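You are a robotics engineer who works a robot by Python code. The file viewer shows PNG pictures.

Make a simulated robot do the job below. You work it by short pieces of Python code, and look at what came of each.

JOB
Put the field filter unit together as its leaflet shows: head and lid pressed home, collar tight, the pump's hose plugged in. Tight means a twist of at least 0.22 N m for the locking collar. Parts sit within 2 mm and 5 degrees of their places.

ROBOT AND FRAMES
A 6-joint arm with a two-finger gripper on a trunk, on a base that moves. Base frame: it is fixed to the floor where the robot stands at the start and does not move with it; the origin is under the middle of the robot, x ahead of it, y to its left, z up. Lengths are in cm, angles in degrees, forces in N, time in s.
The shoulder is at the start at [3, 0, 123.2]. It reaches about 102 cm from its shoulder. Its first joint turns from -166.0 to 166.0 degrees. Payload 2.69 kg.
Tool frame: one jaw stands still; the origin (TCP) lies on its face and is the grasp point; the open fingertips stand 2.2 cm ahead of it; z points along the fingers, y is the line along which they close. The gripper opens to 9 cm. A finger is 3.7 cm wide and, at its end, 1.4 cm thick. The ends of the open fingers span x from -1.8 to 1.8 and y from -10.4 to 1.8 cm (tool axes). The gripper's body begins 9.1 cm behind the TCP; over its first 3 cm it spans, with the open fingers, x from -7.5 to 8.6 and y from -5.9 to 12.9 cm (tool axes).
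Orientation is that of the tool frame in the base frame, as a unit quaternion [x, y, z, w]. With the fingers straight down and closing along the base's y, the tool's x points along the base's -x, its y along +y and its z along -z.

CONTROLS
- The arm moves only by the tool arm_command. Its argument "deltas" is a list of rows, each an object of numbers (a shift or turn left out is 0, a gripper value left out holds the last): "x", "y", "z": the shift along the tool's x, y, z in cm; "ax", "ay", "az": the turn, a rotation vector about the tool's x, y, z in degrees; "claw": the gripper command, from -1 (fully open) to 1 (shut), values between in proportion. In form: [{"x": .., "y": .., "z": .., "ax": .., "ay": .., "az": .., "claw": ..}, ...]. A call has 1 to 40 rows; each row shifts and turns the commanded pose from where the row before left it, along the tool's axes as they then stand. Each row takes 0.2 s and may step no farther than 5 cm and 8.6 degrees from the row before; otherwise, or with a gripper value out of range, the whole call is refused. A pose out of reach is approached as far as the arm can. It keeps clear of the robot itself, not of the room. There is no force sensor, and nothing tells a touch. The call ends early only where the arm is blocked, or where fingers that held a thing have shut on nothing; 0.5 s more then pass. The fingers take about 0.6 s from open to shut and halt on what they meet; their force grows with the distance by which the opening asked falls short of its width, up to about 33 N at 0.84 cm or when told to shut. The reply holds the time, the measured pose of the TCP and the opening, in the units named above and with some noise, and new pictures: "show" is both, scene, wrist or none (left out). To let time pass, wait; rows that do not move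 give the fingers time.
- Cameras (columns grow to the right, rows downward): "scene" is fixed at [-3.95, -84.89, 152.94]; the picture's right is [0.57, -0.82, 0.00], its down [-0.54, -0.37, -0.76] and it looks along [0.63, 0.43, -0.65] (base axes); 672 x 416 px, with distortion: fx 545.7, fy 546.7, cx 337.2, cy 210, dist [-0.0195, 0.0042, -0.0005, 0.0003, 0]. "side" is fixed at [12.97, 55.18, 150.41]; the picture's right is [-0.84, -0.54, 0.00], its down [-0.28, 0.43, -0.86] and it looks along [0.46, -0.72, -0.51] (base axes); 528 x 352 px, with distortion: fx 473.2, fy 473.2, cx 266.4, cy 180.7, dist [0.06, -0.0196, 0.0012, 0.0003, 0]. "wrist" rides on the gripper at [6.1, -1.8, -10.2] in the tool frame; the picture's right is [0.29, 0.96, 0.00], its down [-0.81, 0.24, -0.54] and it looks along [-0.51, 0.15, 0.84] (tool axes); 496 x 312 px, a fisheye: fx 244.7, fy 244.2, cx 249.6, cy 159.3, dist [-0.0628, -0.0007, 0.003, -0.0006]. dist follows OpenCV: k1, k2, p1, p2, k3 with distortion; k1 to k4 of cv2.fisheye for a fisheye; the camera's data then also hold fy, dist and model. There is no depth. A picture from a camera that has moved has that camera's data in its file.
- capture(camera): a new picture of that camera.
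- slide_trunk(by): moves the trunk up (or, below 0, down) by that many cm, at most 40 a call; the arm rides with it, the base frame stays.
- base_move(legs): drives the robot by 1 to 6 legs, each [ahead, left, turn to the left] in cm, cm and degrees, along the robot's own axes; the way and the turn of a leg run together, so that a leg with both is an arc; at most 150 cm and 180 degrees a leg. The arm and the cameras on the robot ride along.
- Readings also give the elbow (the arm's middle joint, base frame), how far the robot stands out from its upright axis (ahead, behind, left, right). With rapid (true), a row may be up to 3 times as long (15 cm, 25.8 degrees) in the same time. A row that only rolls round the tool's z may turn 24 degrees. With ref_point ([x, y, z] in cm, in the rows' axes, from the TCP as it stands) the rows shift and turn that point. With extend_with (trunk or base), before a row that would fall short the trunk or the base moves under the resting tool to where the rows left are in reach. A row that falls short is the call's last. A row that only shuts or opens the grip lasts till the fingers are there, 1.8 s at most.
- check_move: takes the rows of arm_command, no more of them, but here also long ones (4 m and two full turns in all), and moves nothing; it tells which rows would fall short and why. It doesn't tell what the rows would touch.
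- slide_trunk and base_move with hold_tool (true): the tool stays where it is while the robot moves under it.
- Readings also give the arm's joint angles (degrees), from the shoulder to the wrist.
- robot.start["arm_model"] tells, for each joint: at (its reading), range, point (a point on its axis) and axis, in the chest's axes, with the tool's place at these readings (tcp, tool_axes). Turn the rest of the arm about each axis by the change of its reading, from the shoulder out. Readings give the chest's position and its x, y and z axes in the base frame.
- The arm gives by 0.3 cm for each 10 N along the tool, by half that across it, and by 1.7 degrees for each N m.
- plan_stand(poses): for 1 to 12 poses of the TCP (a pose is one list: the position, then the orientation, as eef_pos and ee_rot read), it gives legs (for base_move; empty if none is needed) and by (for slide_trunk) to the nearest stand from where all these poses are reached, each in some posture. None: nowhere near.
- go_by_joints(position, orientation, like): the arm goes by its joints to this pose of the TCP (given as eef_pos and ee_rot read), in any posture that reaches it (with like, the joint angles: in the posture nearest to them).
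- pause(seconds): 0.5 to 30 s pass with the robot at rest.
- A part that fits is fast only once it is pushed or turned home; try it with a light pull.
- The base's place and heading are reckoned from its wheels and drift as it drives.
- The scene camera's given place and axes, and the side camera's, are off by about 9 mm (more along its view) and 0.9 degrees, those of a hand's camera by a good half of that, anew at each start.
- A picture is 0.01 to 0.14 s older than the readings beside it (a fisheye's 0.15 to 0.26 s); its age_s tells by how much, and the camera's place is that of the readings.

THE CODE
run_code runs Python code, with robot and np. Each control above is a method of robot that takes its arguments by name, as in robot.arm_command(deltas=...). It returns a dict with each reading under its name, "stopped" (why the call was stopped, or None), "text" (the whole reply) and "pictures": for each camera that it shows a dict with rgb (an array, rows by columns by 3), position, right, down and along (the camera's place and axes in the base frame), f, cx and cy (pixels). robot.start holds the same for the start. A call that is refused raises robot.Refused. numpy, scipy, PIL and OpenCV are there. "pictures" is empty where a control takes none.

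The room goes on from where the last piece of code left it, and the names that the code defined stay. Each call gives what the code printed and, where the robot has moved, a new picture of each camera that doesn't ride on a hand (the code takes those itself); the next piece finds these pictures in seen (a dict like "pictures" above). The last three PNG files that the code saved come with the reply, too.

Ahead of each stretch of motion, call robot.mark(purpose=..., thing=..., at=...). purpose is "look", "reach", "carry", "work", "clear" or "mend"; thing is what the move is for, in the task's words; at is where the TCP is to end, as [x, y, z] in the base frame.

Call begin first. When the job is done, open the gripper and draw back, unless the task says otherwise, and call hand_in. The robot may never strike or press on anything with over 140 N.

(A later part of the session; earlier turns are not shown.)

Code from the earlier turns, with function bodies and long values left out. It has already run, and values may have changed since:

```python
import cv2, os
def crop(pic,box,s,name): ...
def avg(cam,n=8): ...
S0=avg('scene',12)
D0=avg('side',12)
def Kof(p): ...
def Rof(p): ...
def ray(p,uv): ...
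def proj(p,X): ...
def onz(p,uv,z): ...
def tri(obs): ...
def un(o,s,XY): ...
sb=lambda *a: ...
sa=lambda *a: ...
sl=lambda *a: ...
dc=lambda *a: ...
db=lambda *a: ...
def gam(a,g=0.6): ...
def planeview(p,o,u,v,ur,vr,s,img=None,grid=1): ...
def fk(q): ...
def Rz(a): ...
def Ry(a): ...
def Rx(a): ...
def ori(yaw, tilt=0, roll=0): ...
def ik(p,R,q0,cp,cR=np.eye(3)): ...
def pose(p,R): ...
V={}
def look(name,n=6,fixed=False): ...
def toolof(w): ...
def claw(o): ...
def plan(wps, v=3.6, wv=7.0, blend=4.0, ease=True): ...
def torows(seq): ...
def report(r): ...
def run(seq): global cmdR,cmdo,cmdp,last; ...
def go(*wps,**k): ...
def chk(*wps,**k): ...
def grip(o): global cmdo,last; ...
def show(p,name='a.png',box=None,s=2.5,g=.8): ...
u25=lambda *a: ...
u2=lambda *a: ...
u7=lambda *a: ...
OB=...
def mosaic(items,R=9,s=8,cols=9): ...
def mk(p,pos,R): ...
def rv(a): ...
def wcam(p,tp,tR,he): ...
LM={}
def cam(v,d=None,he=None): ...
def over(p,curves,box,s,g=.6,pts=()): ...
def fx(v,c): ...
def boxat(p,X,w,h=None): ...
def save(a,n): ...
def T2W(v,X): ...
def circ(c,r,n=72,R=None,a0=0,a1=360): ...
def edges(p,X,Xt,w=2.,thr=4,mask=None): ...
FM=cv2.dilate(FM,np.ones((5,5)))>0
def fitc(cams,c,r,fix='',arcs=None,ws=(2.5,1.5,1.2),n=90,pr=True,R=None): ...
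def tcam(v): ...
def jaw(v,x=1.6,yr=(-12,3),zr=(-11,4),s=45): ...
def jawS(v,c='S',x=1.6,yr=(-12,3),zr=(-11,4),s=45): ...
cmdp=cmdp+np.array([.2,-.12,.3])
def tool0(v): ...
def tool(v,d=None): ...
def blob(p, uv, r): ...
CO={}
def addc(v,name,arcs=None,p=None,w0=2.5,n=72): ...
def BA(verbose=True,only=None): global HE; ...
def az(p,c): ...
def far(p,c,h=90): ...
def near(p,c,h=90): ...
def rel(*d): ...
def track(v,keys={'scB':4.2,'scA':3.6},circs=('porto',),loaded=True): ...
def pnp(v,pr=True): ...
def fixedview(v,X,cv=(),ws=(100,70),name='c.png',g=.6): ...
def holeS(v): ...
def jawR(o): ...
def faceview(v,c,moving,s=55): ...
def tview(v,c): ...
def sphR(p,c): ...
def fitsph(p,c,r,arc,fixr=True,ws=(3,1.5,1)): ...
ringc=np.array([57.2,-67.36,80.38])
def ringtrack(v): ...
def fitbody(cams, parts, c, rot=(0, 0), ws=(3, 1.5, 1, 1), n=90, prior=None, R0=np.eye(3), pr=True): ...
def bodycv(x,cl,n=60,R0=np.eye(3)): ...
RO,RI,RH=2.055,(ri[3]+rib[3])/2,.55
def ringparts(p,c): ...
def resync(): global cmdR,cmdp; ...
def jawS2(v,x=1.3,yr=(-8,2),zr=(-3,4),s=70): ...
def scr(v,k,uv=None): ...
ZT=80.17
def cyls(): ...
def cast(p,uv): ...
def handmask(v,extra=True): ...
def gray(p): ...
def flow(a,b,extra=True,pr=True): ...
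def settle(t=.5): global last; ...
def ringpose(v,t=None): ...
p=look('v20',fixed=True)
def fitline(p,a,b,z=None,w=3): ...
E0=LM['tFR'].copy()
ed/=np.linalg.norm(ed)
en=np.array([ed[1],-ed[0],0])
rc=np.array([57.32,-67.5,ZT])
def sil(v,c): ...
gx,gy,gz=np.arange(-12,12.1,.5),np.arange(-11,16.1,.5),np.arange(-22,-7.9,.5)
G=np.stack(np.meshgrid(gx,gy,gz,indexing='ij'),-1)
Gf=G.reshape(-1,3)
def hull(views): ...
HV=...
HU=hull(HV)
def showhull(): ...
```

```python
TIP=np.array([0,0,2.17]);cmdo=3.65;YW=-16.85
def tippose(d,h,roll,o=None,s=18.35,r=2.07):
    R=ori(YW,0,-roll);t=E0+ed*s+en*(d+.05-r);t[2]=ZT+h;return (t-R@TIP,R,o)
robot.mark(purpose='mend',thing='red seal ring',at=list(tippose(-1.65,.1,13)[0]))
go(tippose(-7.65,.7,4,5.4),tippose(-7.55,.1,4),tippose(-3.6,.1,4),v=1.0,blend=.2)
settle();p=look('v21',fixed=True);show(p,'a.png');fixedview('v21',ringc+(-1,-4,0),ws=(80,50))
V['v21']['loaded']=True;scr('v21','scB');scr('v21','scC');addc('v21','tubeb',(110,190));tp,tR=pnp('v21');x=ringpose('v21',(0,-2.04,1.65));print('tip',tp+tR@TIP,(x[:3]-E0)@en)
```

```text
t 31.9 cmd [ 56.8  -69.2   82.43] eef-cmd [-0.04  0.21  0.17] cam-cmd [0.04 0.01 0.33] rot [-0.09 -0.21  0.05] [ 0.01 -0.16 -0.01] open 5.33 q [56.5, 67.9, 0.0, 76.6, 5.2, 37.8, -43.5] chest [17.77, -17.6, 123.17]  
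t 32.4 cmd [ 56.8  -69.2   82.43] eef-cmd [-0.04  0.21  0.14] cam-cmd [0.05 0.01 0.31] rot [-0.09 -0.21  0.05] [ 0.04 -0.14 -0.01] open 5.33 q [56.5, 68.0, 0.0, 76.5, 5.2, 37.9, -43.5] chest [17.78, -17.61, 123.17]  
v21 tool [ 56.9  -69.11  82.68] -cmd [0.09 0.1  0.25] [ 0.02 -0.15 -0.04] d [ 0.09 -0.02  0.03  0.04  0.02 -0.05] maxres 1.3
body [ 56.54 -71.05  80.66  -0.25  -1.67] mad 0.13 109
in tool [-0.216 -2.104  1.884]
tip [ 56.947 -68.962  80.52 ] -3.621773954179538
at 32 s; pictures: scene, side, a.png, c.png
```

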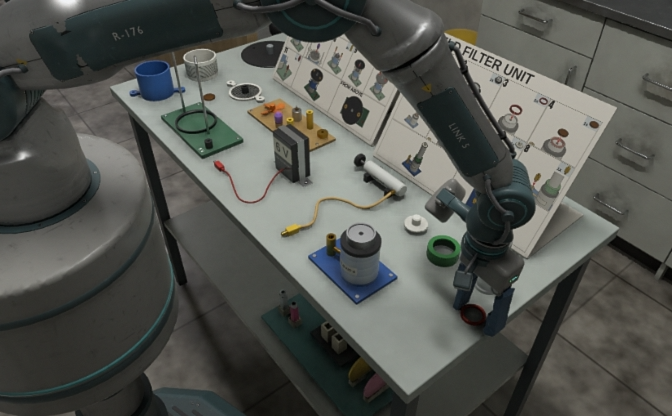

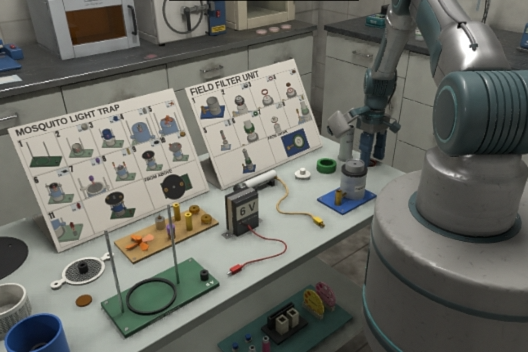

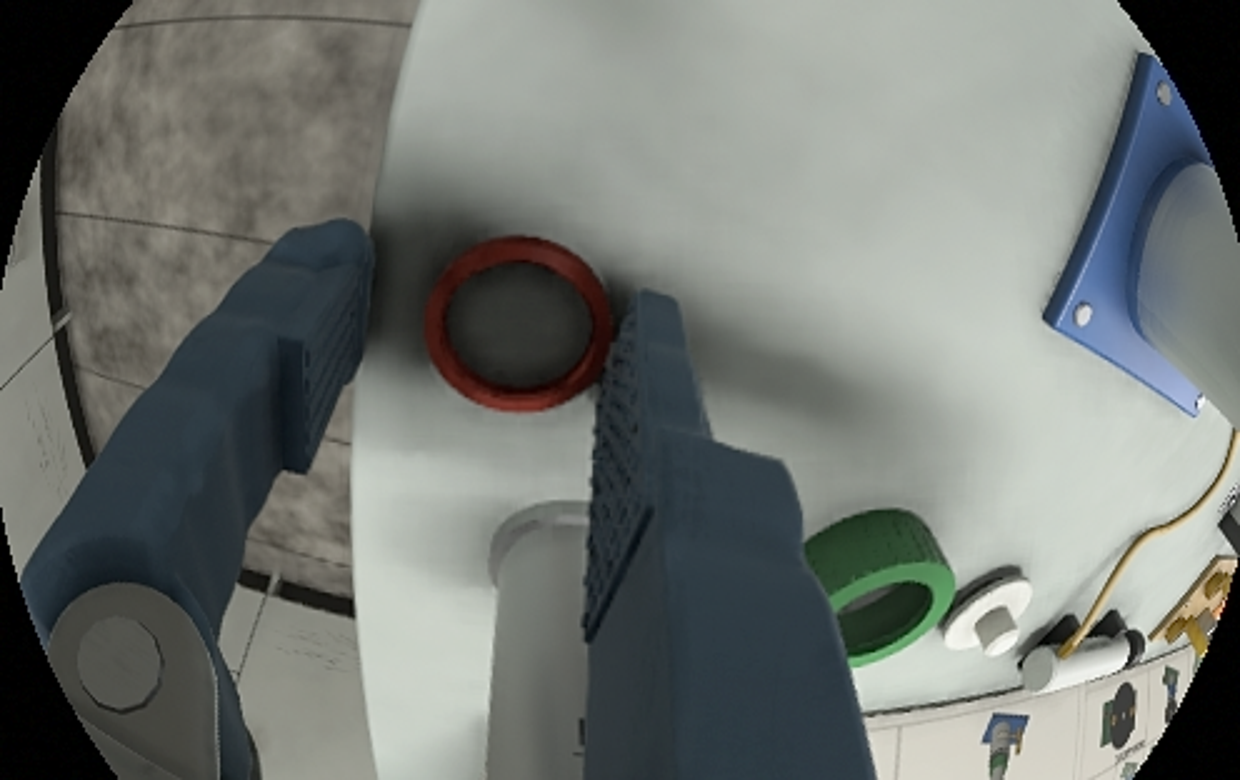

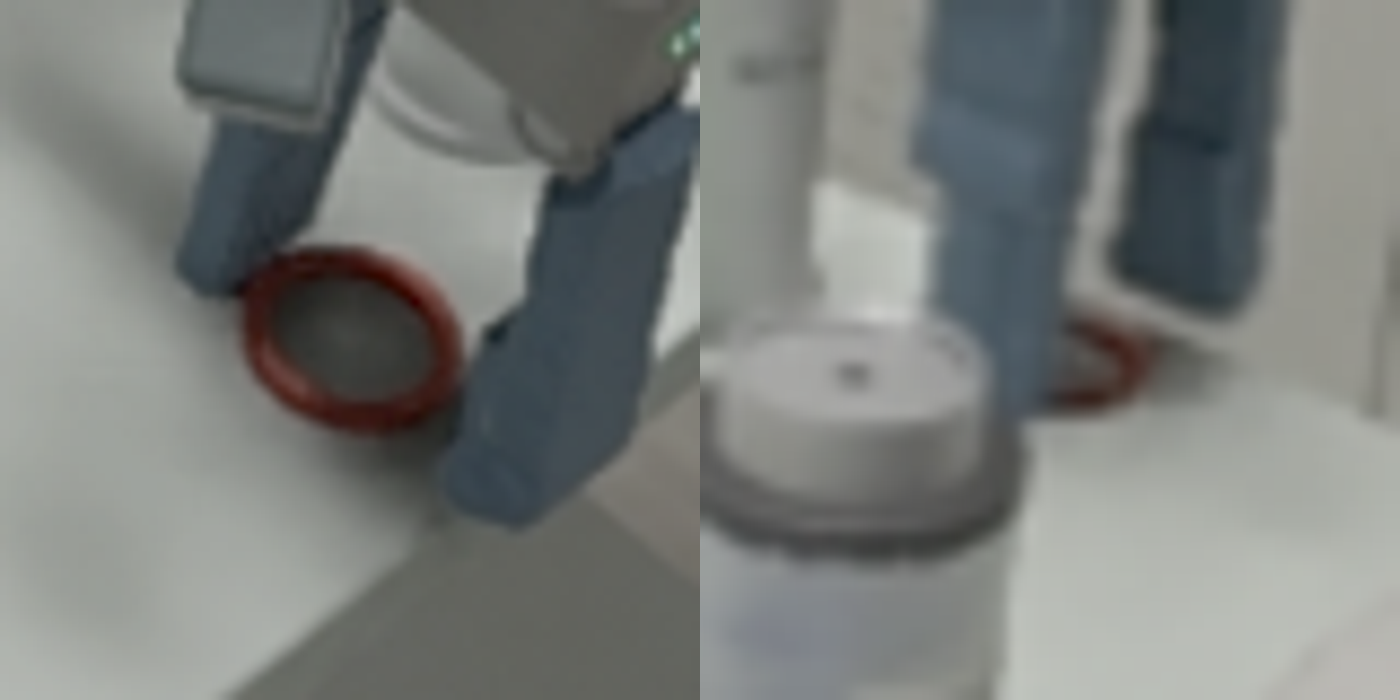

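```python
go(tippose(-2.7,-.05,7,5.3),tippose(-1.65,-.08,12.5,4.6),v=.8,wv=4,blend=.2)
settle();p=look('v22',fixed=True);show(p,'a.png');fixedview('v22',ringc+(-1,-6,0),ws=(80,50))
tp,tR=flow('v21','v22');x=ringpose('v22',(-.2,-2.04,1.35));print('tip',tp+tR@TIP,(x[:3]-E0)@en,'cap',tp+tR@(0,-4.78,.9))
```

```text
t 33.7 cmd [ 56.15 -71.37  82.21] eef-cmd [ 0.04  0.16 -0.09] cam-cmd [ 0.04  0.26 -0.05] rot [0.28 0.05 0.2 ] [ 0.2   0.1  -0.01] open 4.71 q [60.2, 73.6, 0.0, 64.5, 11.8, 51.1, -51.2] chest [17.75, -17.63, 123.17]  
t 34.2 cmd [ 56.15 -71.37  82.21] eef-cmd [ 0.04  0.17 -0.09] cam-cmd [ 0.06  0.1  -0.01] rot [0.16 0.06 0.19] [ 0.13 -0.01 -0.05] open 4.71 q [60.2, 73.5, 0.0, 64.6, 11.8, 51.0, -51.2] chest [17.74, -17.6, 123.17]  
v21 -> v22 n 190 mad 0.28 tool [ 56.4  -71.07  82.22] -cmd [0.26 0.3  0.01] [ 0.02 -0.   -0.09] d [ 0.2   0.17  0.06 -0.13 -0.03 -0.16]
body [ 56.14 -72.74  80.52   0.21  -3.27] mad 0.24 100
in tool [-0.241 -2.005  1.301]
tip [ 56.537 -70.619  80.103] -1.8900626914614493 cap [ 55.097 -75.346  80.306]
at 34 s; pictures: scene, side, a.png, c.png
```

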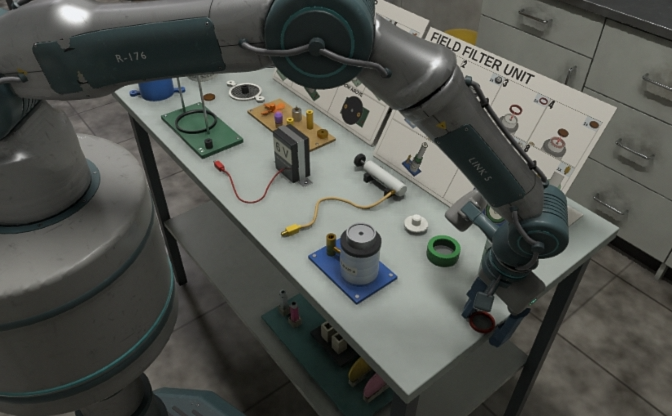

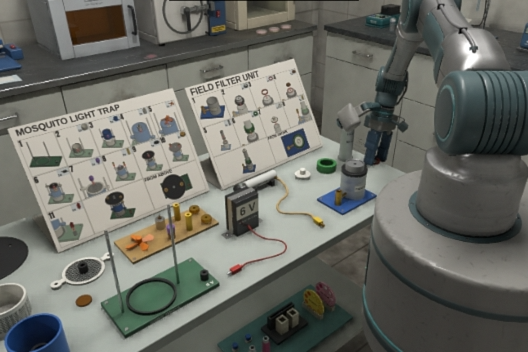

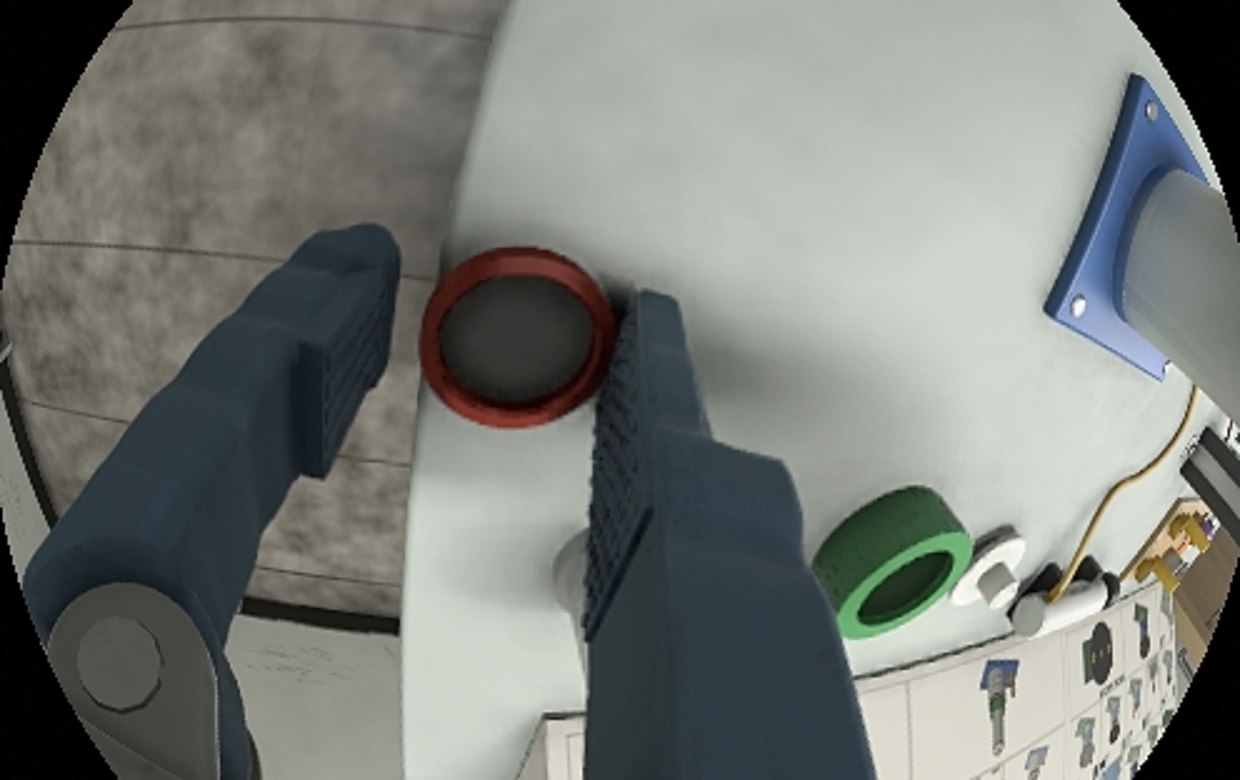

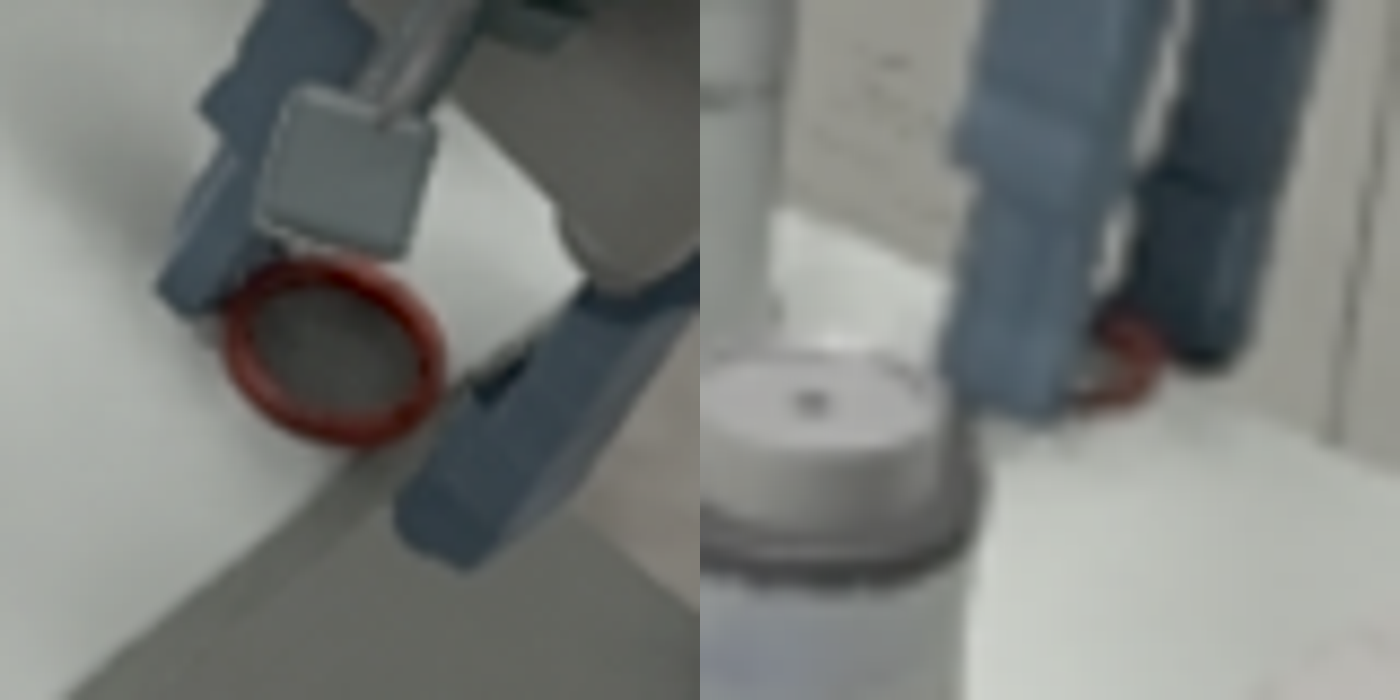

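```python
robot.mark(purpose='reach',thing='red seal ring',at=list(cmdp))
grip(3.5);settle()
p=look('v23',fixed=True);tp,tR=flow('v22','v23');show(p,'a.png',(100,60,300,210),6);fixedview('v23',ringc+(-1,-6,0),ws=(80,50));x=ringpose('v23',(-.2,-2.0,1.3))
```

```text
t 35.2 cmd [ 56.15 -71.37  82.21] eef-cmd [ 0.01  0.11 -0.04] cam-cmd [0.02 0.04 0.04] rot [ 0.15 -0.05  0.18] [ 0.07 -0.05 -0.04] open 3.94 q [60.2, 73.4, 0.0, 64.8, 11.8, 50.8, -51.3] chest [17.76, -17.63, 123.17]  
t 35.7 cmd [ 56.15 -71.37  82.21] eef-cmd [ 0.    0.16 -0.09] cam-cmd [ 0.01  0.1  -0.01] rot [ 0.04 -0.02  0.07] [ 0.06 -0.03 -0.04] open 3.94 q [60.2, 73.4, 0.0, 64.9, 11.8, 50.7, -51.3] chest [17.76, -17.63, 123.17]  
v22 -> v23 n 304 mad 0.05 tool [ 56.37 -71.08  82.23] -cmd [0.22 0.29 0.02] [-0.1  -0.04 -0.04] d [ 0.22  0.16  0.07 -0.15 -0.01 -0.06]
body [ 56.1  -72.71  80.54   0.5   -4.12] mad 0.14 99
in tool [-0.213 -1.958  1.302]
at 36 s; pictures: scene, side, a.png, c.png
```

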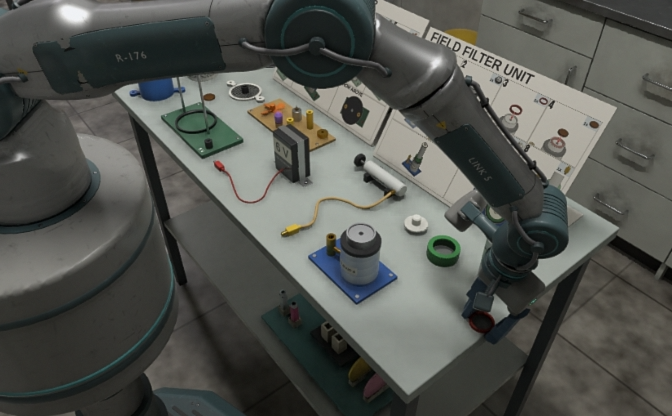

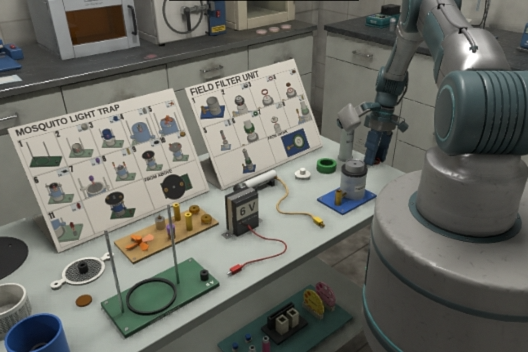

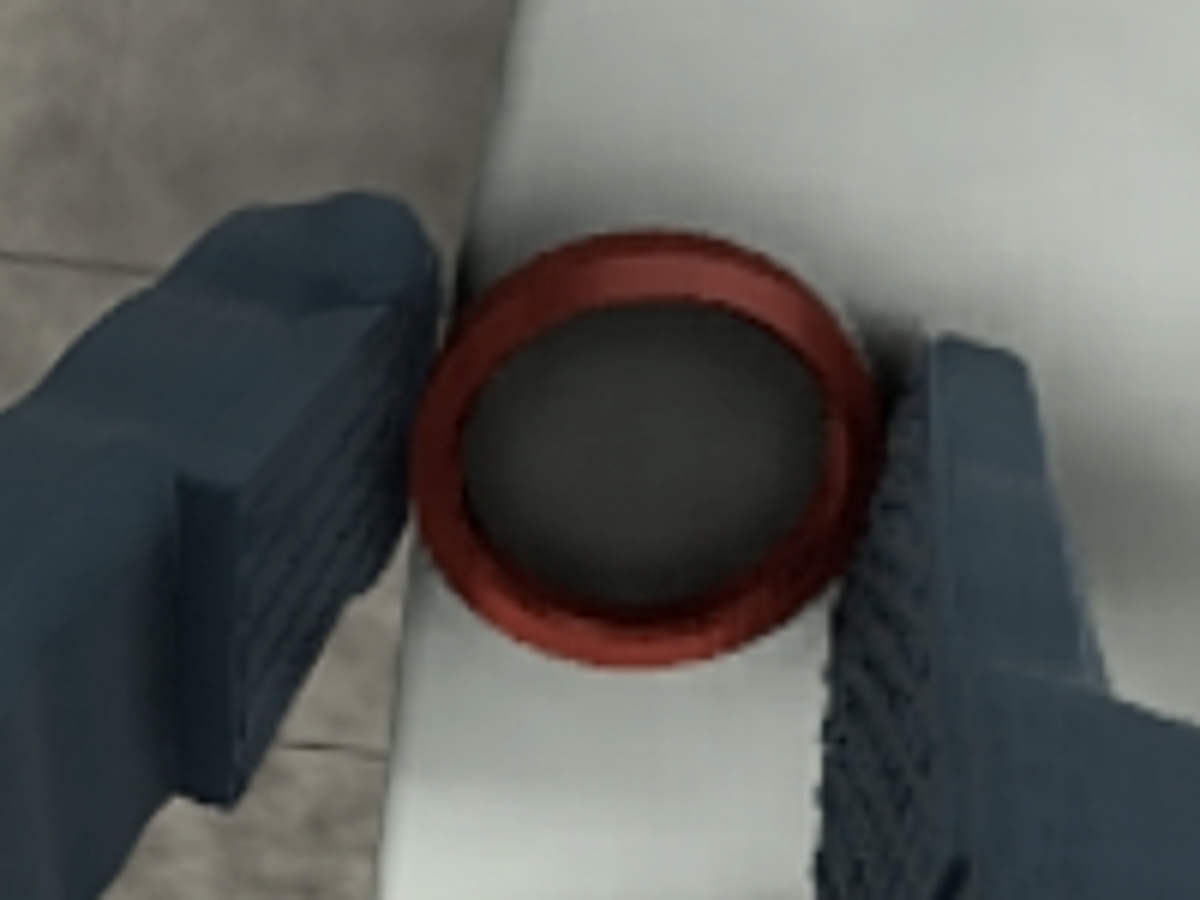

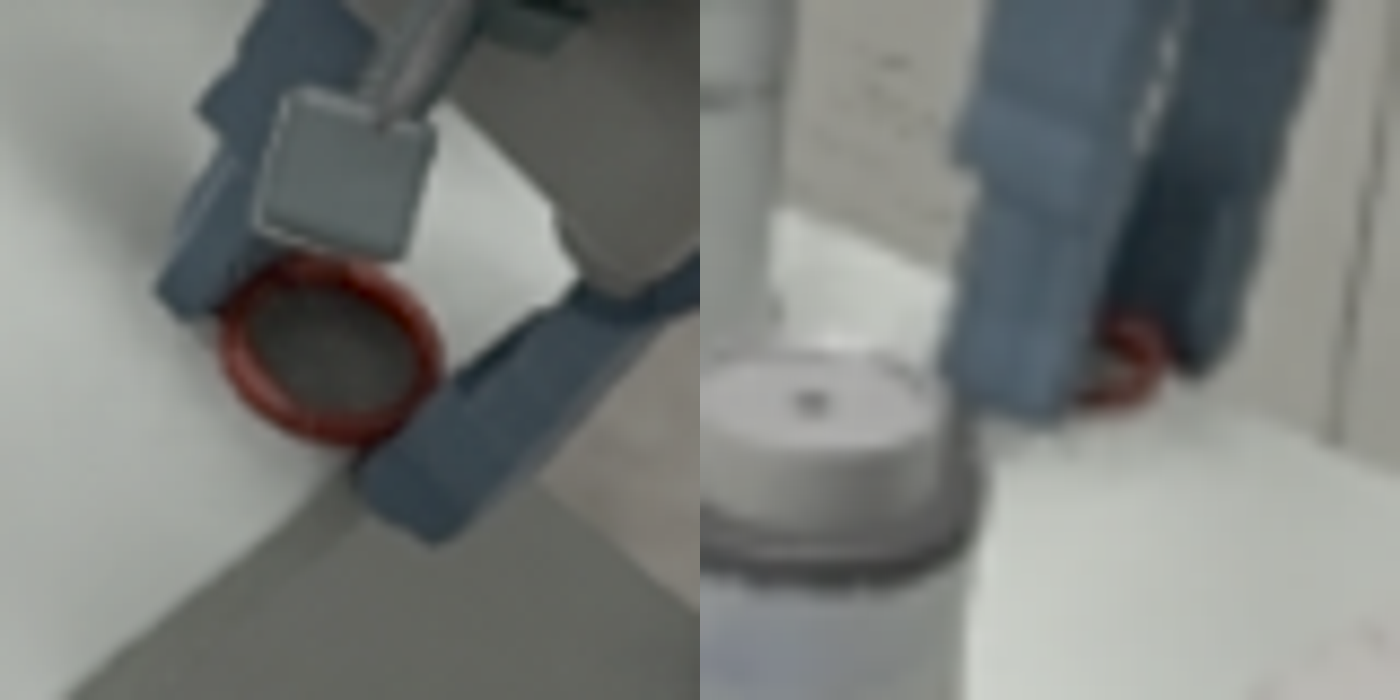

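```python
robot.mark(purpose='carry',thing='red seal ring',at=[53.6,-48.9,92.9])
go((rel(0,0,1.3),),(cmdp-en*4+(0,0,3),),v=1.3,blend=.4)
settle();p=look('v24',fixed=True);show(p,'a.png',(100,60,300,210),6);fixedview('v24',ringc+(0,-2,3),ws=(80,50))
V['v24']['loaded']=True;x=ringpose('v24',(-.2,-1.96,1.3))
def inhand(v,t,R0,parts,rot=(0,0),prior=None): return fitbody([tcam(v)],[parts],t,rot,R0=R0,prior=prior,ws=(2,1.2,1,1))
R0r=ori(0,0,-12.5).T
for v in('v22','v23','v24'): inhand(v,(-.2,-1.96,1.3),R0r,[(RO,0,(-90,75)),(RO,-.5,(110,240))],prior=(3,4))
```

```text
t 37.1 cmd [ 57.3  -67.55  85.21] eef-cmd [-0.07  0.14  0.1 ] cam-cmd [ 0.01 -0.01  0.13] rot [ 0.04 -0.02  0.07] [ 0.12 -0.04  0.05] open 3.94 q [57.7, 66.7, 0.0, 74.8, 13.0, 47.2, -50.1] chest [17.77, -17.61, 123.17]  
t 37.6 cmd [ 57.3  -67.55  85.21] eef-cmd [-0.06  0.25  0.06] cam-cmd [-0.06 -0.    0.32] rot [ 0.15 -0.04  0.07] [0.02 0.06 0.03] open 3.94 q [57.7, 66.6, 0.0, 75.0, 13.0, 47.2, -50.2] chest [17.77, -17.61, 123.17]  
body [ 56.87 -69.05  83.97   0.52   0.2 ] mad 0.13 106
in tool [-0.112 -1.934  1.027]
body [-0.16 -1.98  1.1   0.    0.  ] mad 0.13 69
body [-0.12 -1.93  1.05  0.    0.  ] mad 0.15 67
body [-0.12 -1.93  1.07  0.    0.  ] mad 0.13 65
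at 38 s; pictures: scene, side, a.png, c.png
```

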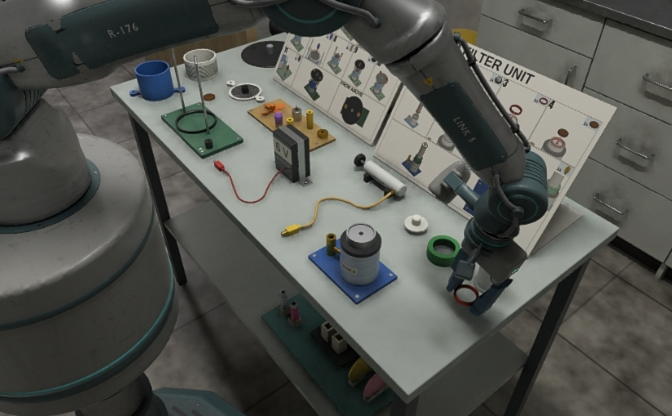

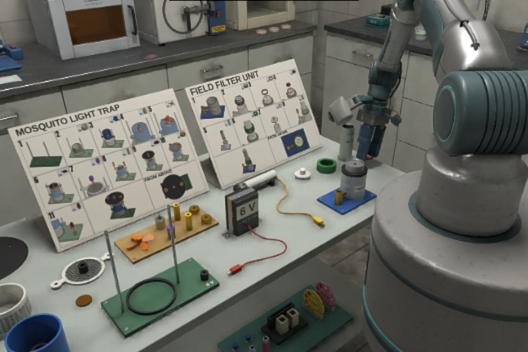

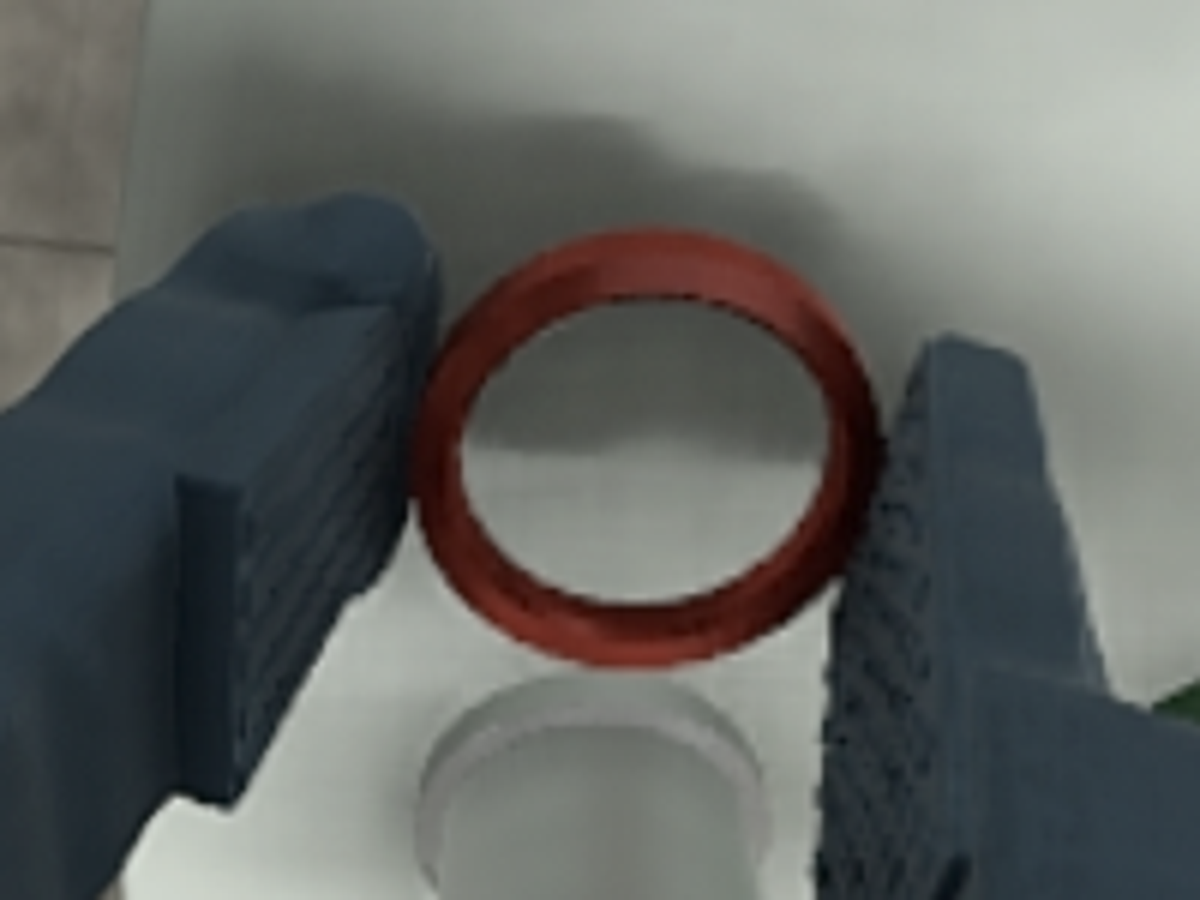

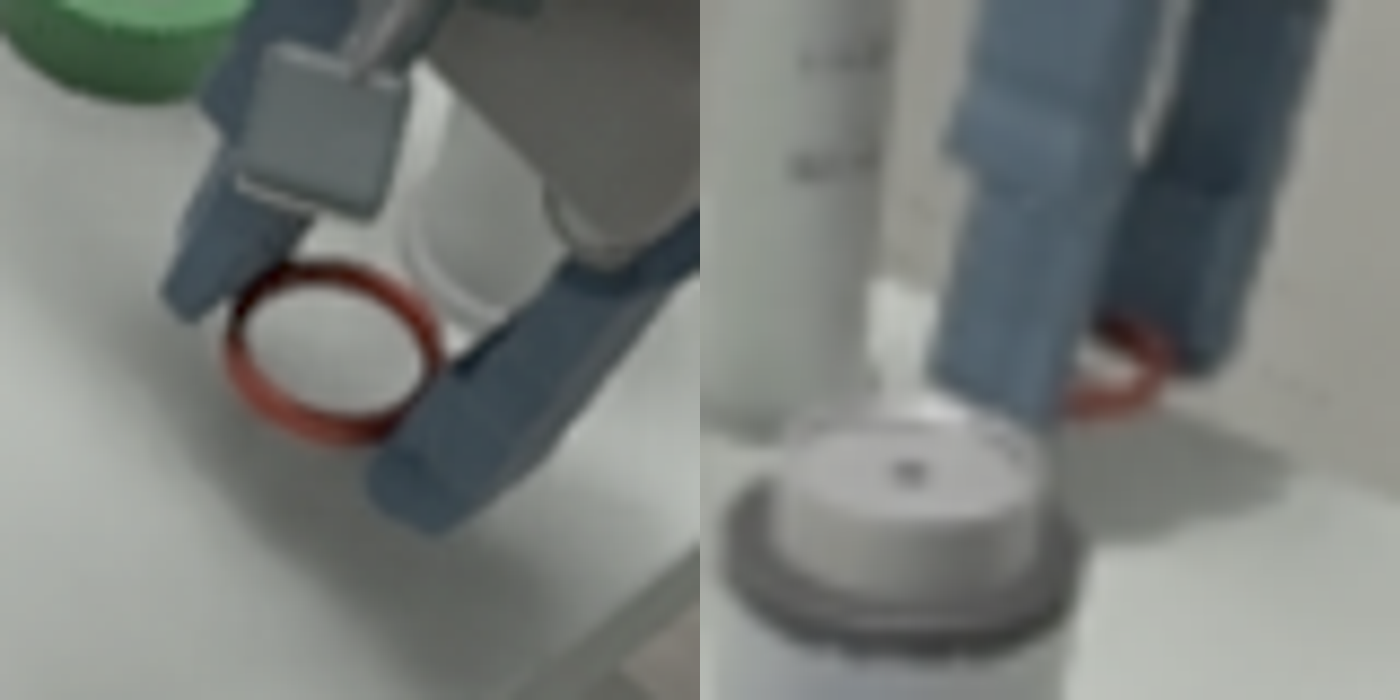

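```python
Rp=ori(YW,0,-7.5);ringT=np.array([-.13,-1.93,1.1]);nT=R0r[:,2]
AX_=LM['hole'].copy()
t=AX_-Rp@(ringT-nT*.4);t[2]=91.2-(Rp@TIP)[2];print(t)
go(((55.5,-61,94.8),ori(YW,0,-10)),(t+(0,0,1.5),Rp),(t,),v=3.2,blend=3.5)
settle();p=look('v25',fixed=True);show(p,'a.png');show(p,'b.png',(120,60,300,200),7);fixedview('v25',AX_,ws=(70,50))
```

```text
[ 53.598 -48.754  93.351]
t 40.1 cmd [ 53.6  -48.75  93.35] eef-cmd [-0.25  0.06 -0.11] cam-cmd [-0.04 -0.08  0.16] rot [ 0.18  0.16 -0.08] [ 0.19  0.16 -0.23] open 3.94 q [47.4, 41.9, 0.0, 117.4, 15.5, 25.3, -44.3] chest [17.53, -17.38, 123.06]  
t 40.6 cmd [ 53.6  -48.75  93.35] eef-cmd [-0.26  0.09 -0.08] cam-cmd [-0.04 -0.05  0.19] rot [ 0.18  0.16 -0.08] [ 0.15  0.14 -0.2 ] open 3.94 q [47.4, 41.9, 0.0, 117.5, 15.5, 25.3, -44.3] chest [17.52, -17.36, 123.06]
at 41 s; pictures: scene, side, a.png, b.png, c.png
```

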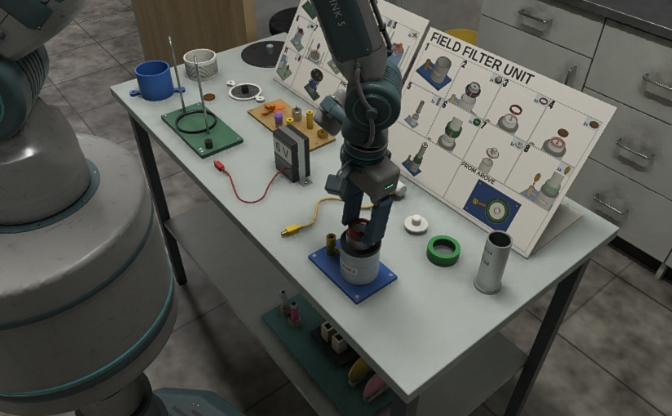

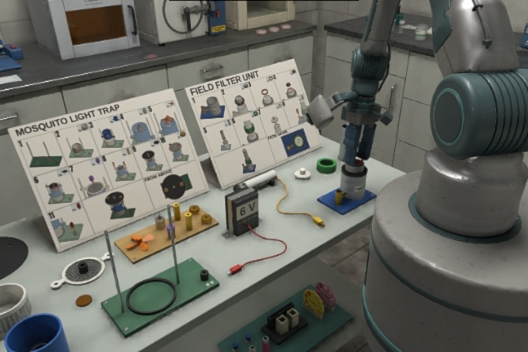

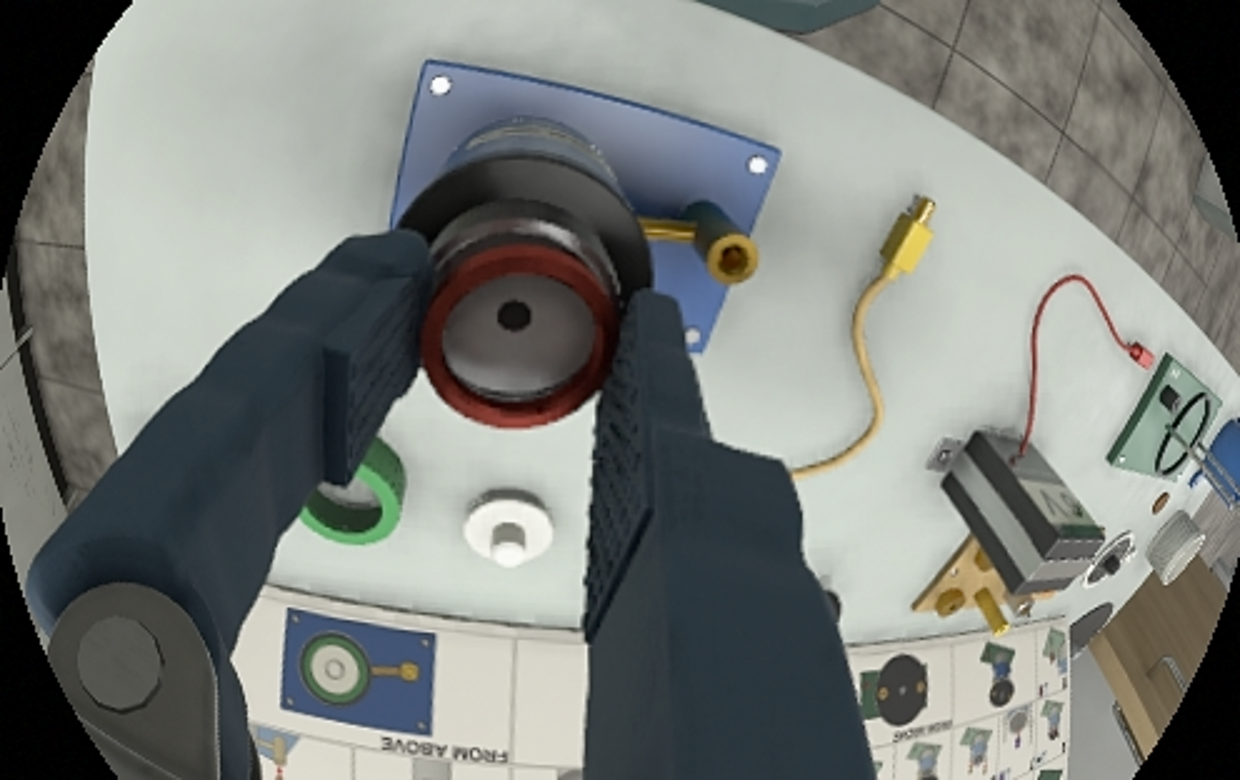

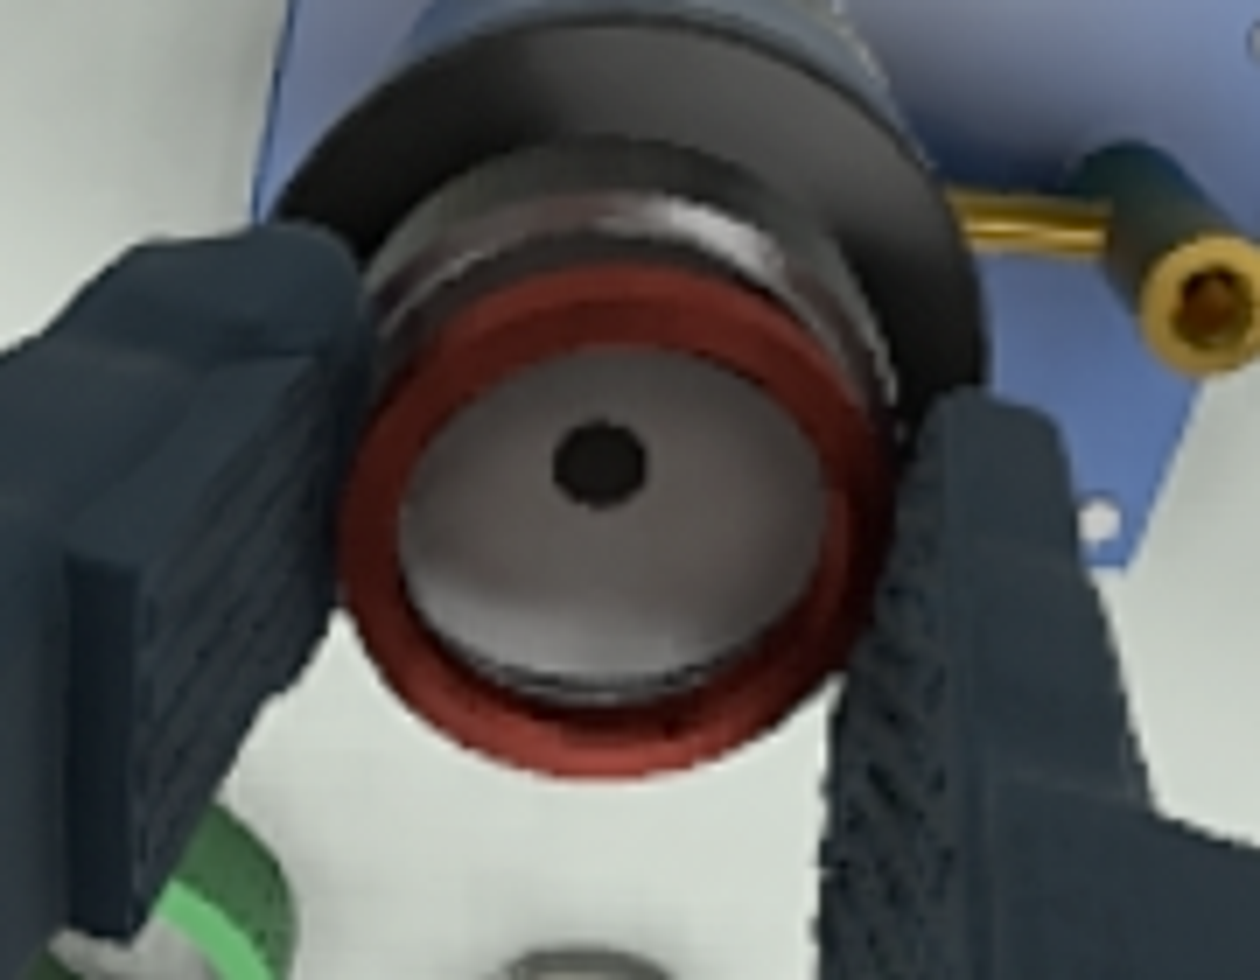

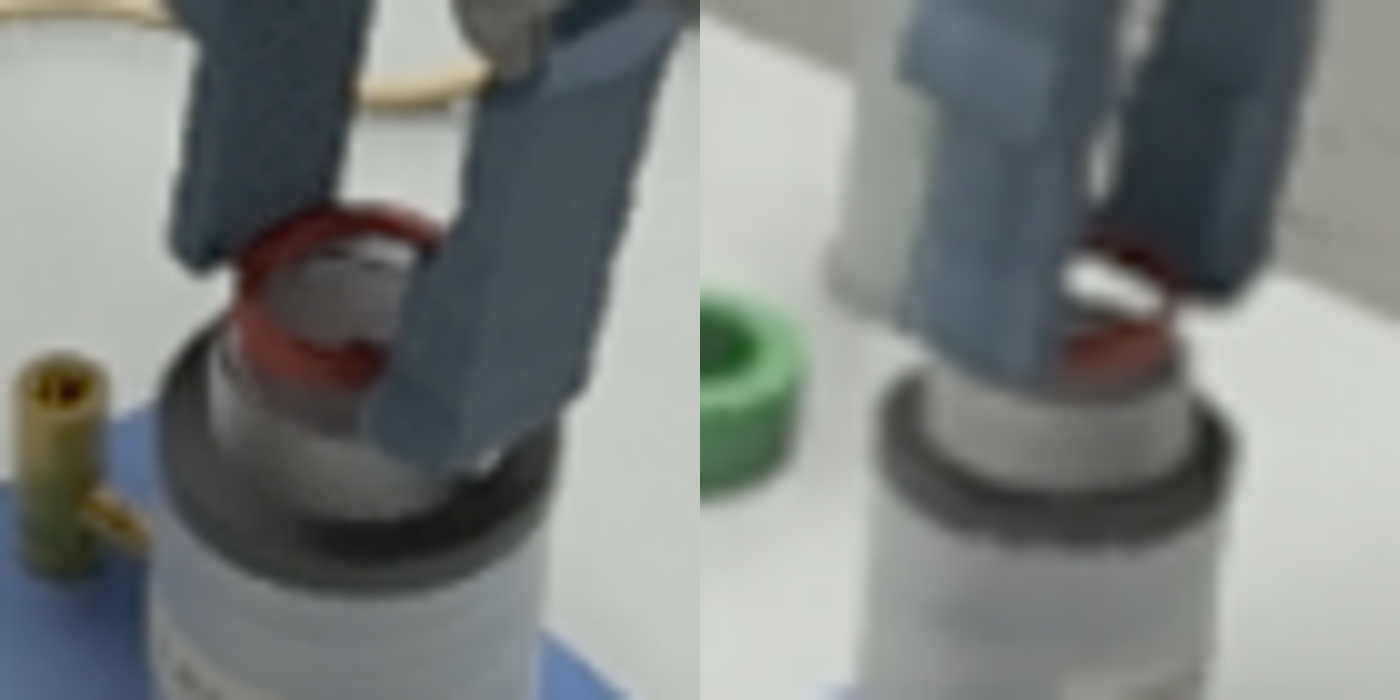

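```python
def tr2(v,scs=('scA','scB'),hole=True,port=True):
    V[v]['loaded']=True;V[v].pop('t0',None);OB.setdefault(v,{})
    for k in scs: scr(v,k)
    if hole:
        c=cam(v);x=fitc([c],LM['hole'],.39,fix='zr',ws=(4,2,1),pr=False);OB[v]['hole']=proj(c,x[:3])[0]
    if port: addc(v,'porto',w0=2.5)
    return pnp(v)
tr2('v25');OB['v25'].update(lid=u25(509,554),disc=u25(1161,503))
for v in('v14','v16','v17'):
    OB.pop(v,None);[CO.pop(k) for k in list(CO) if k[0]==v]
addc('v21','colo',[(0,200)]);addc('v21','coli',[(0,200)])
BA();tp,tR=tool('v25');AX_=LM['hole'].copy();print(AX_)
x=inhand('v25',ringT,R0r,[(RO,0,(-90,75)),(RO,-.5,(110,240))],prior=(2,3,4))
print('ring bottom centre',tp+tR@(x[:3]-nT*.5),'top',tp+tR@x[:3],'tip',tp+tR@TIP)
cs=[cam('v11'),cam('v12'),fx('v13','S')]
rec=fitc(cs[:2],AX_,2.12,fix='xyz',arcs=[far(c,AX_,70) for c in cs[:2]],ws=(1.5,1))
rim=fitc(cs,AX_+(0,0,.22),2.47,fix='xy',arcs=[far(c,AX_,60) if i==0 else (0,360) for i,c in enumerate(cs)],ws=(1.5,1))
save(over(cs[1],[circ(a[:3],a[3]) for a in(rec,rim)],(160,50,270,150),10),'a.png')
Rw=tR@R0r;fixedview('v25',AX_,[circ(tp+tR@x[:3],RO,40,Rw),circ(rim[:3],rim[3],40)],ws=(50,36))
```

```text
v25 tool [ 53.49 -48.62  93.51] -cmd [-0.11  0.13  0.16] [ 0.19  0.11 -0.33] d [ 0.04  0.11  0.11  0.03 -0.04 -0.19] maxres 1.0
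HE [-0.071  0.278  0.429 -0.19   0.049 -0.199] [0.118 0.086 0.137 0.078 0.077 0.108]
big [('v1 tBR', array([-1.,  0.])), ('v3 cupo', np.float64(0.61)), ('v4 cupo', np.float64(0.34)), ('v5 cupo', np.float64(0.32)), ('S cupo', np.float64(0.6))]
v13 [ 0.01  0.    0.08  0.03  0.02 -0.01] ('tool-cmd', array([-0.03, -0.15, -0.1 ]), array([ 0.15, -0.05, -0.02]))
v21 [ 0.06  0.    0.    0.01  0.   -0.03] ('tool-cmd', array([0.06, 0.11, 0.23]), array([-0.01, -0.17, -0.01]))
v25 [ 0.02  0.06  0.06  0.03 -0.03 -0.06] ('tool-cmd', array([-0.13,  0.08,  0.12]), array([ 0.19,  0.12, -0.2 ]))
{'cupi': [53.11, -50.44, 87.91, 3.0], 'coli': [65.95, -60.58, 82.54, 2.07], 'tubei': [64.15, -70.2, 91.26, 1.72], 'colo': [65.98, -60.58, 82.51, 2.96], 'ringt': [57.17, -67.28, 80.66, 2.05], 'ringb': [57.17, -67.27, 80.1, 2.05], 'porto': [54.14, -43.62, 84.95, 0.9], 'cupo': [53.02, -50.41, 88.01, 3.32], 'tubeb': [64.15, -70.23, 80.13, 2.4]} {'scA': [51.69, -41.53, 80.96], 'scB': [48.18, -53.26, 80.95], 'tFR': [37.54, -69.06, 80.04], 'port': [54.12, -43.75, 85.38]}
[ 53.094 -50.482  90.357]
body [-0.   -1.87  1.1   0.    0.  ] mad 0.14 65
ring bottom centre [ 52.955 -50.345  91.632] top [ 52.969 -50.305  92.13 ] tip [ 53.55  -48.394  91.319]
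fit [ 53.094 -50.482  90.357   2.176] mad 0.41 n [27, 31]
fit [ 53.094 -50.482  90.607   2.444] mad 0.32 n [30, 78, 67]
at 41 s; pictures: a.png, c.png
```

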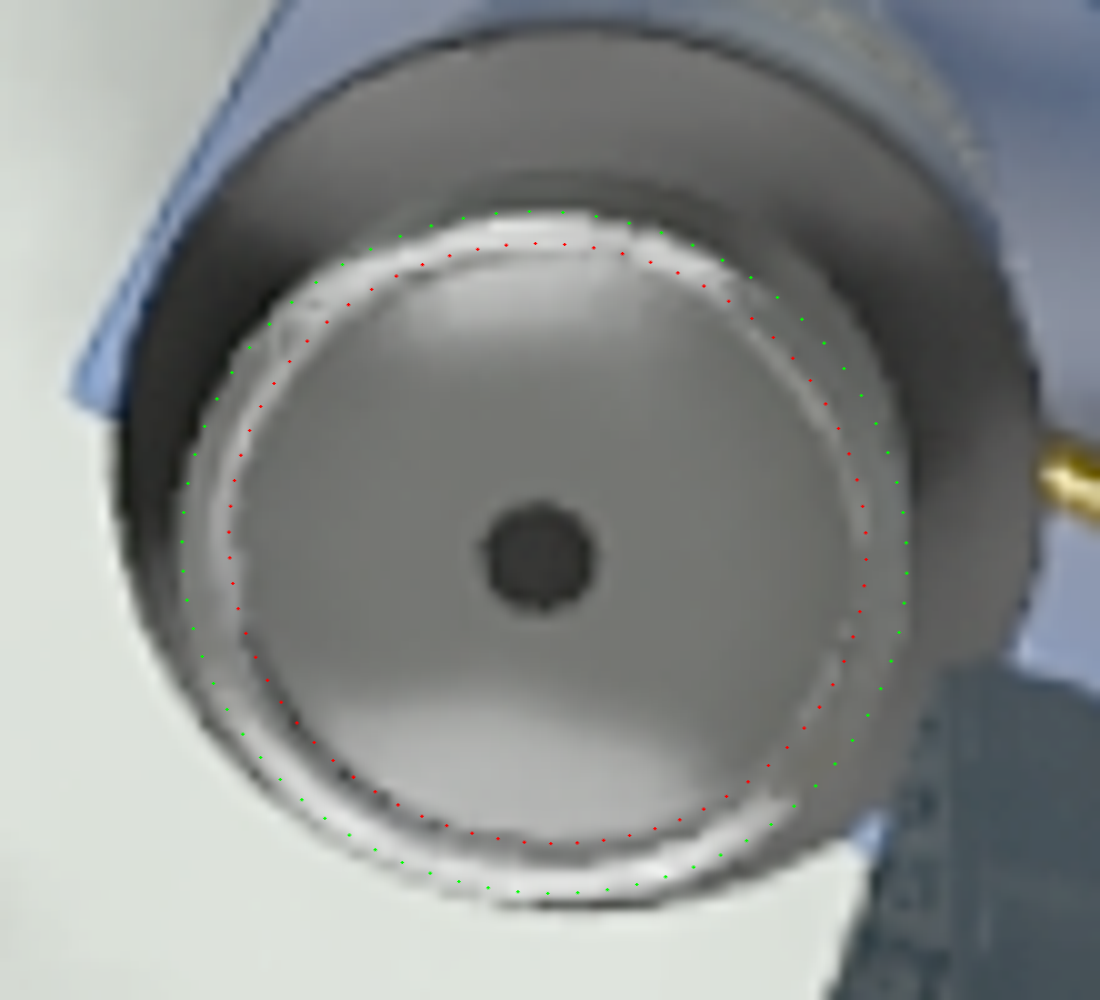

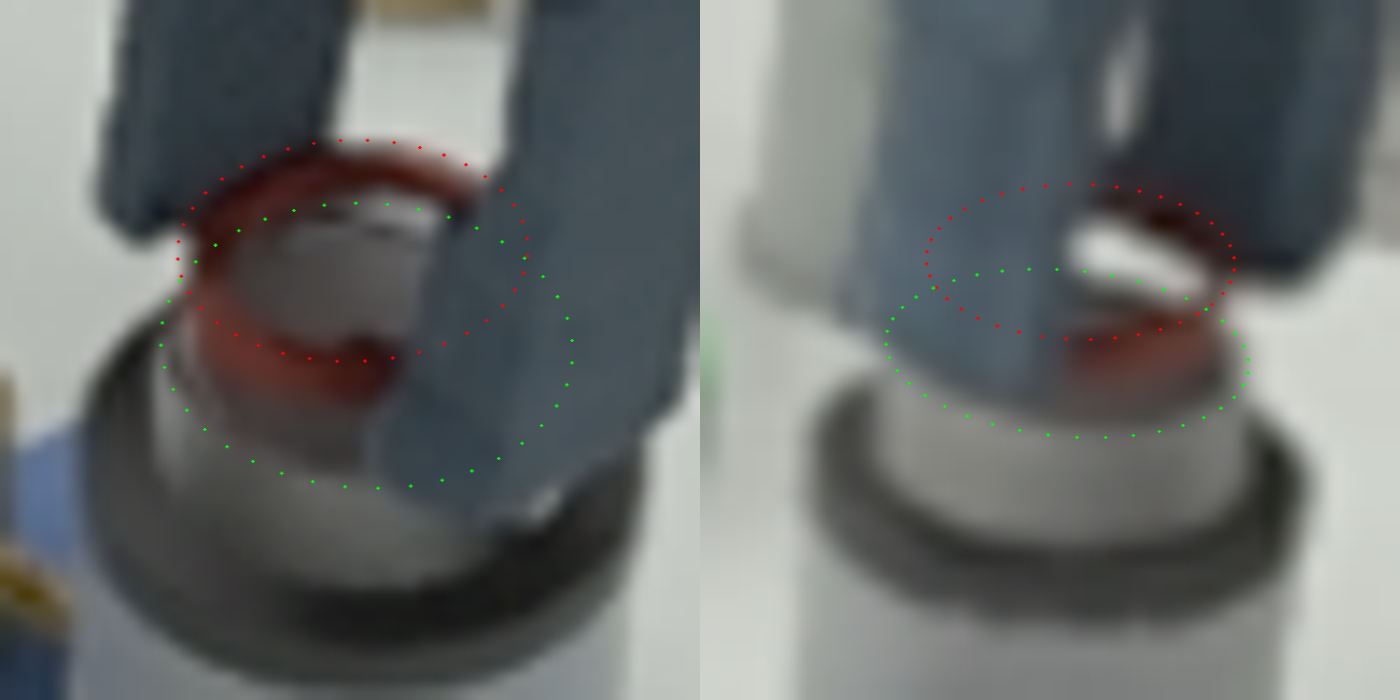

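```python
ZT=80.13
go((rel(.1,-.12,-.6),),v=.3,ease=False)
settle();p=look('v26',fixed=True);show(p,'b.png',(120,60,300,200),7)
tp,tR=tr2('v26');ringT=np.array([-.03,-1.87,1.16]);x=inhand('v26',ringT,R0r,[(RO,0,(-90,75)),(RO,-.5,(110,240))],prior=(2,3,4))
print('ring bottom centre',tp+tR@(x[:3]-nT*.5)-AX_,'tip',tp+tR@TIP);fixedview('v26',AX_,[circ(tp+tR@x[:3],RO,40,tR@R0r)],ws=(50,36))
```

```text
t 41.4 cmd [ 53.7  -48.87  92.75] eef-cmd [-0.11  0.08  0.18] cam-cmd [-0.14 -0.02  0.32] rot [ 0.06  0.18 -0.08] [ 0.03  0.19 -0.19] open 3.94 q [47.3, 42.6, 0.0, 117.0, 15.3, 24.9, -44.1] chest [17.5, -17.35, 123.07]  
t 41.9 cmd [ 53.7  -48.87  92.75] eef-cmd [-0.1   0.08  0.18] cam-cmd [-0.13 -0.01  0.31] rot [ 0.08  0.3  -0.19] [ 0.02  0.2  -0.17] open 3.94 q [47.3, 42.6, 0.0, 117.0, 15.3, 24.9, -44.1] chest [17.5, -17.34, 123.06]  
v26 tool [ 53.59 -48.83  93.01] -cmd [-0.11  0.04  0.26] [ 0.01  0.24 -0.2 ] d [ 0.01  0.    0.01 -0.04 -0.01 -0.02] maxres 1.5
body [-0.04 -1.88  1.16  0.    0.  ] mad 0.25 64
ring bottom centre [ 0.012 -0.037  0.76 ] tip [ 53.666 -48.562  90.857]
at 42 s; pictures: scene, side, b.png, c.png
```

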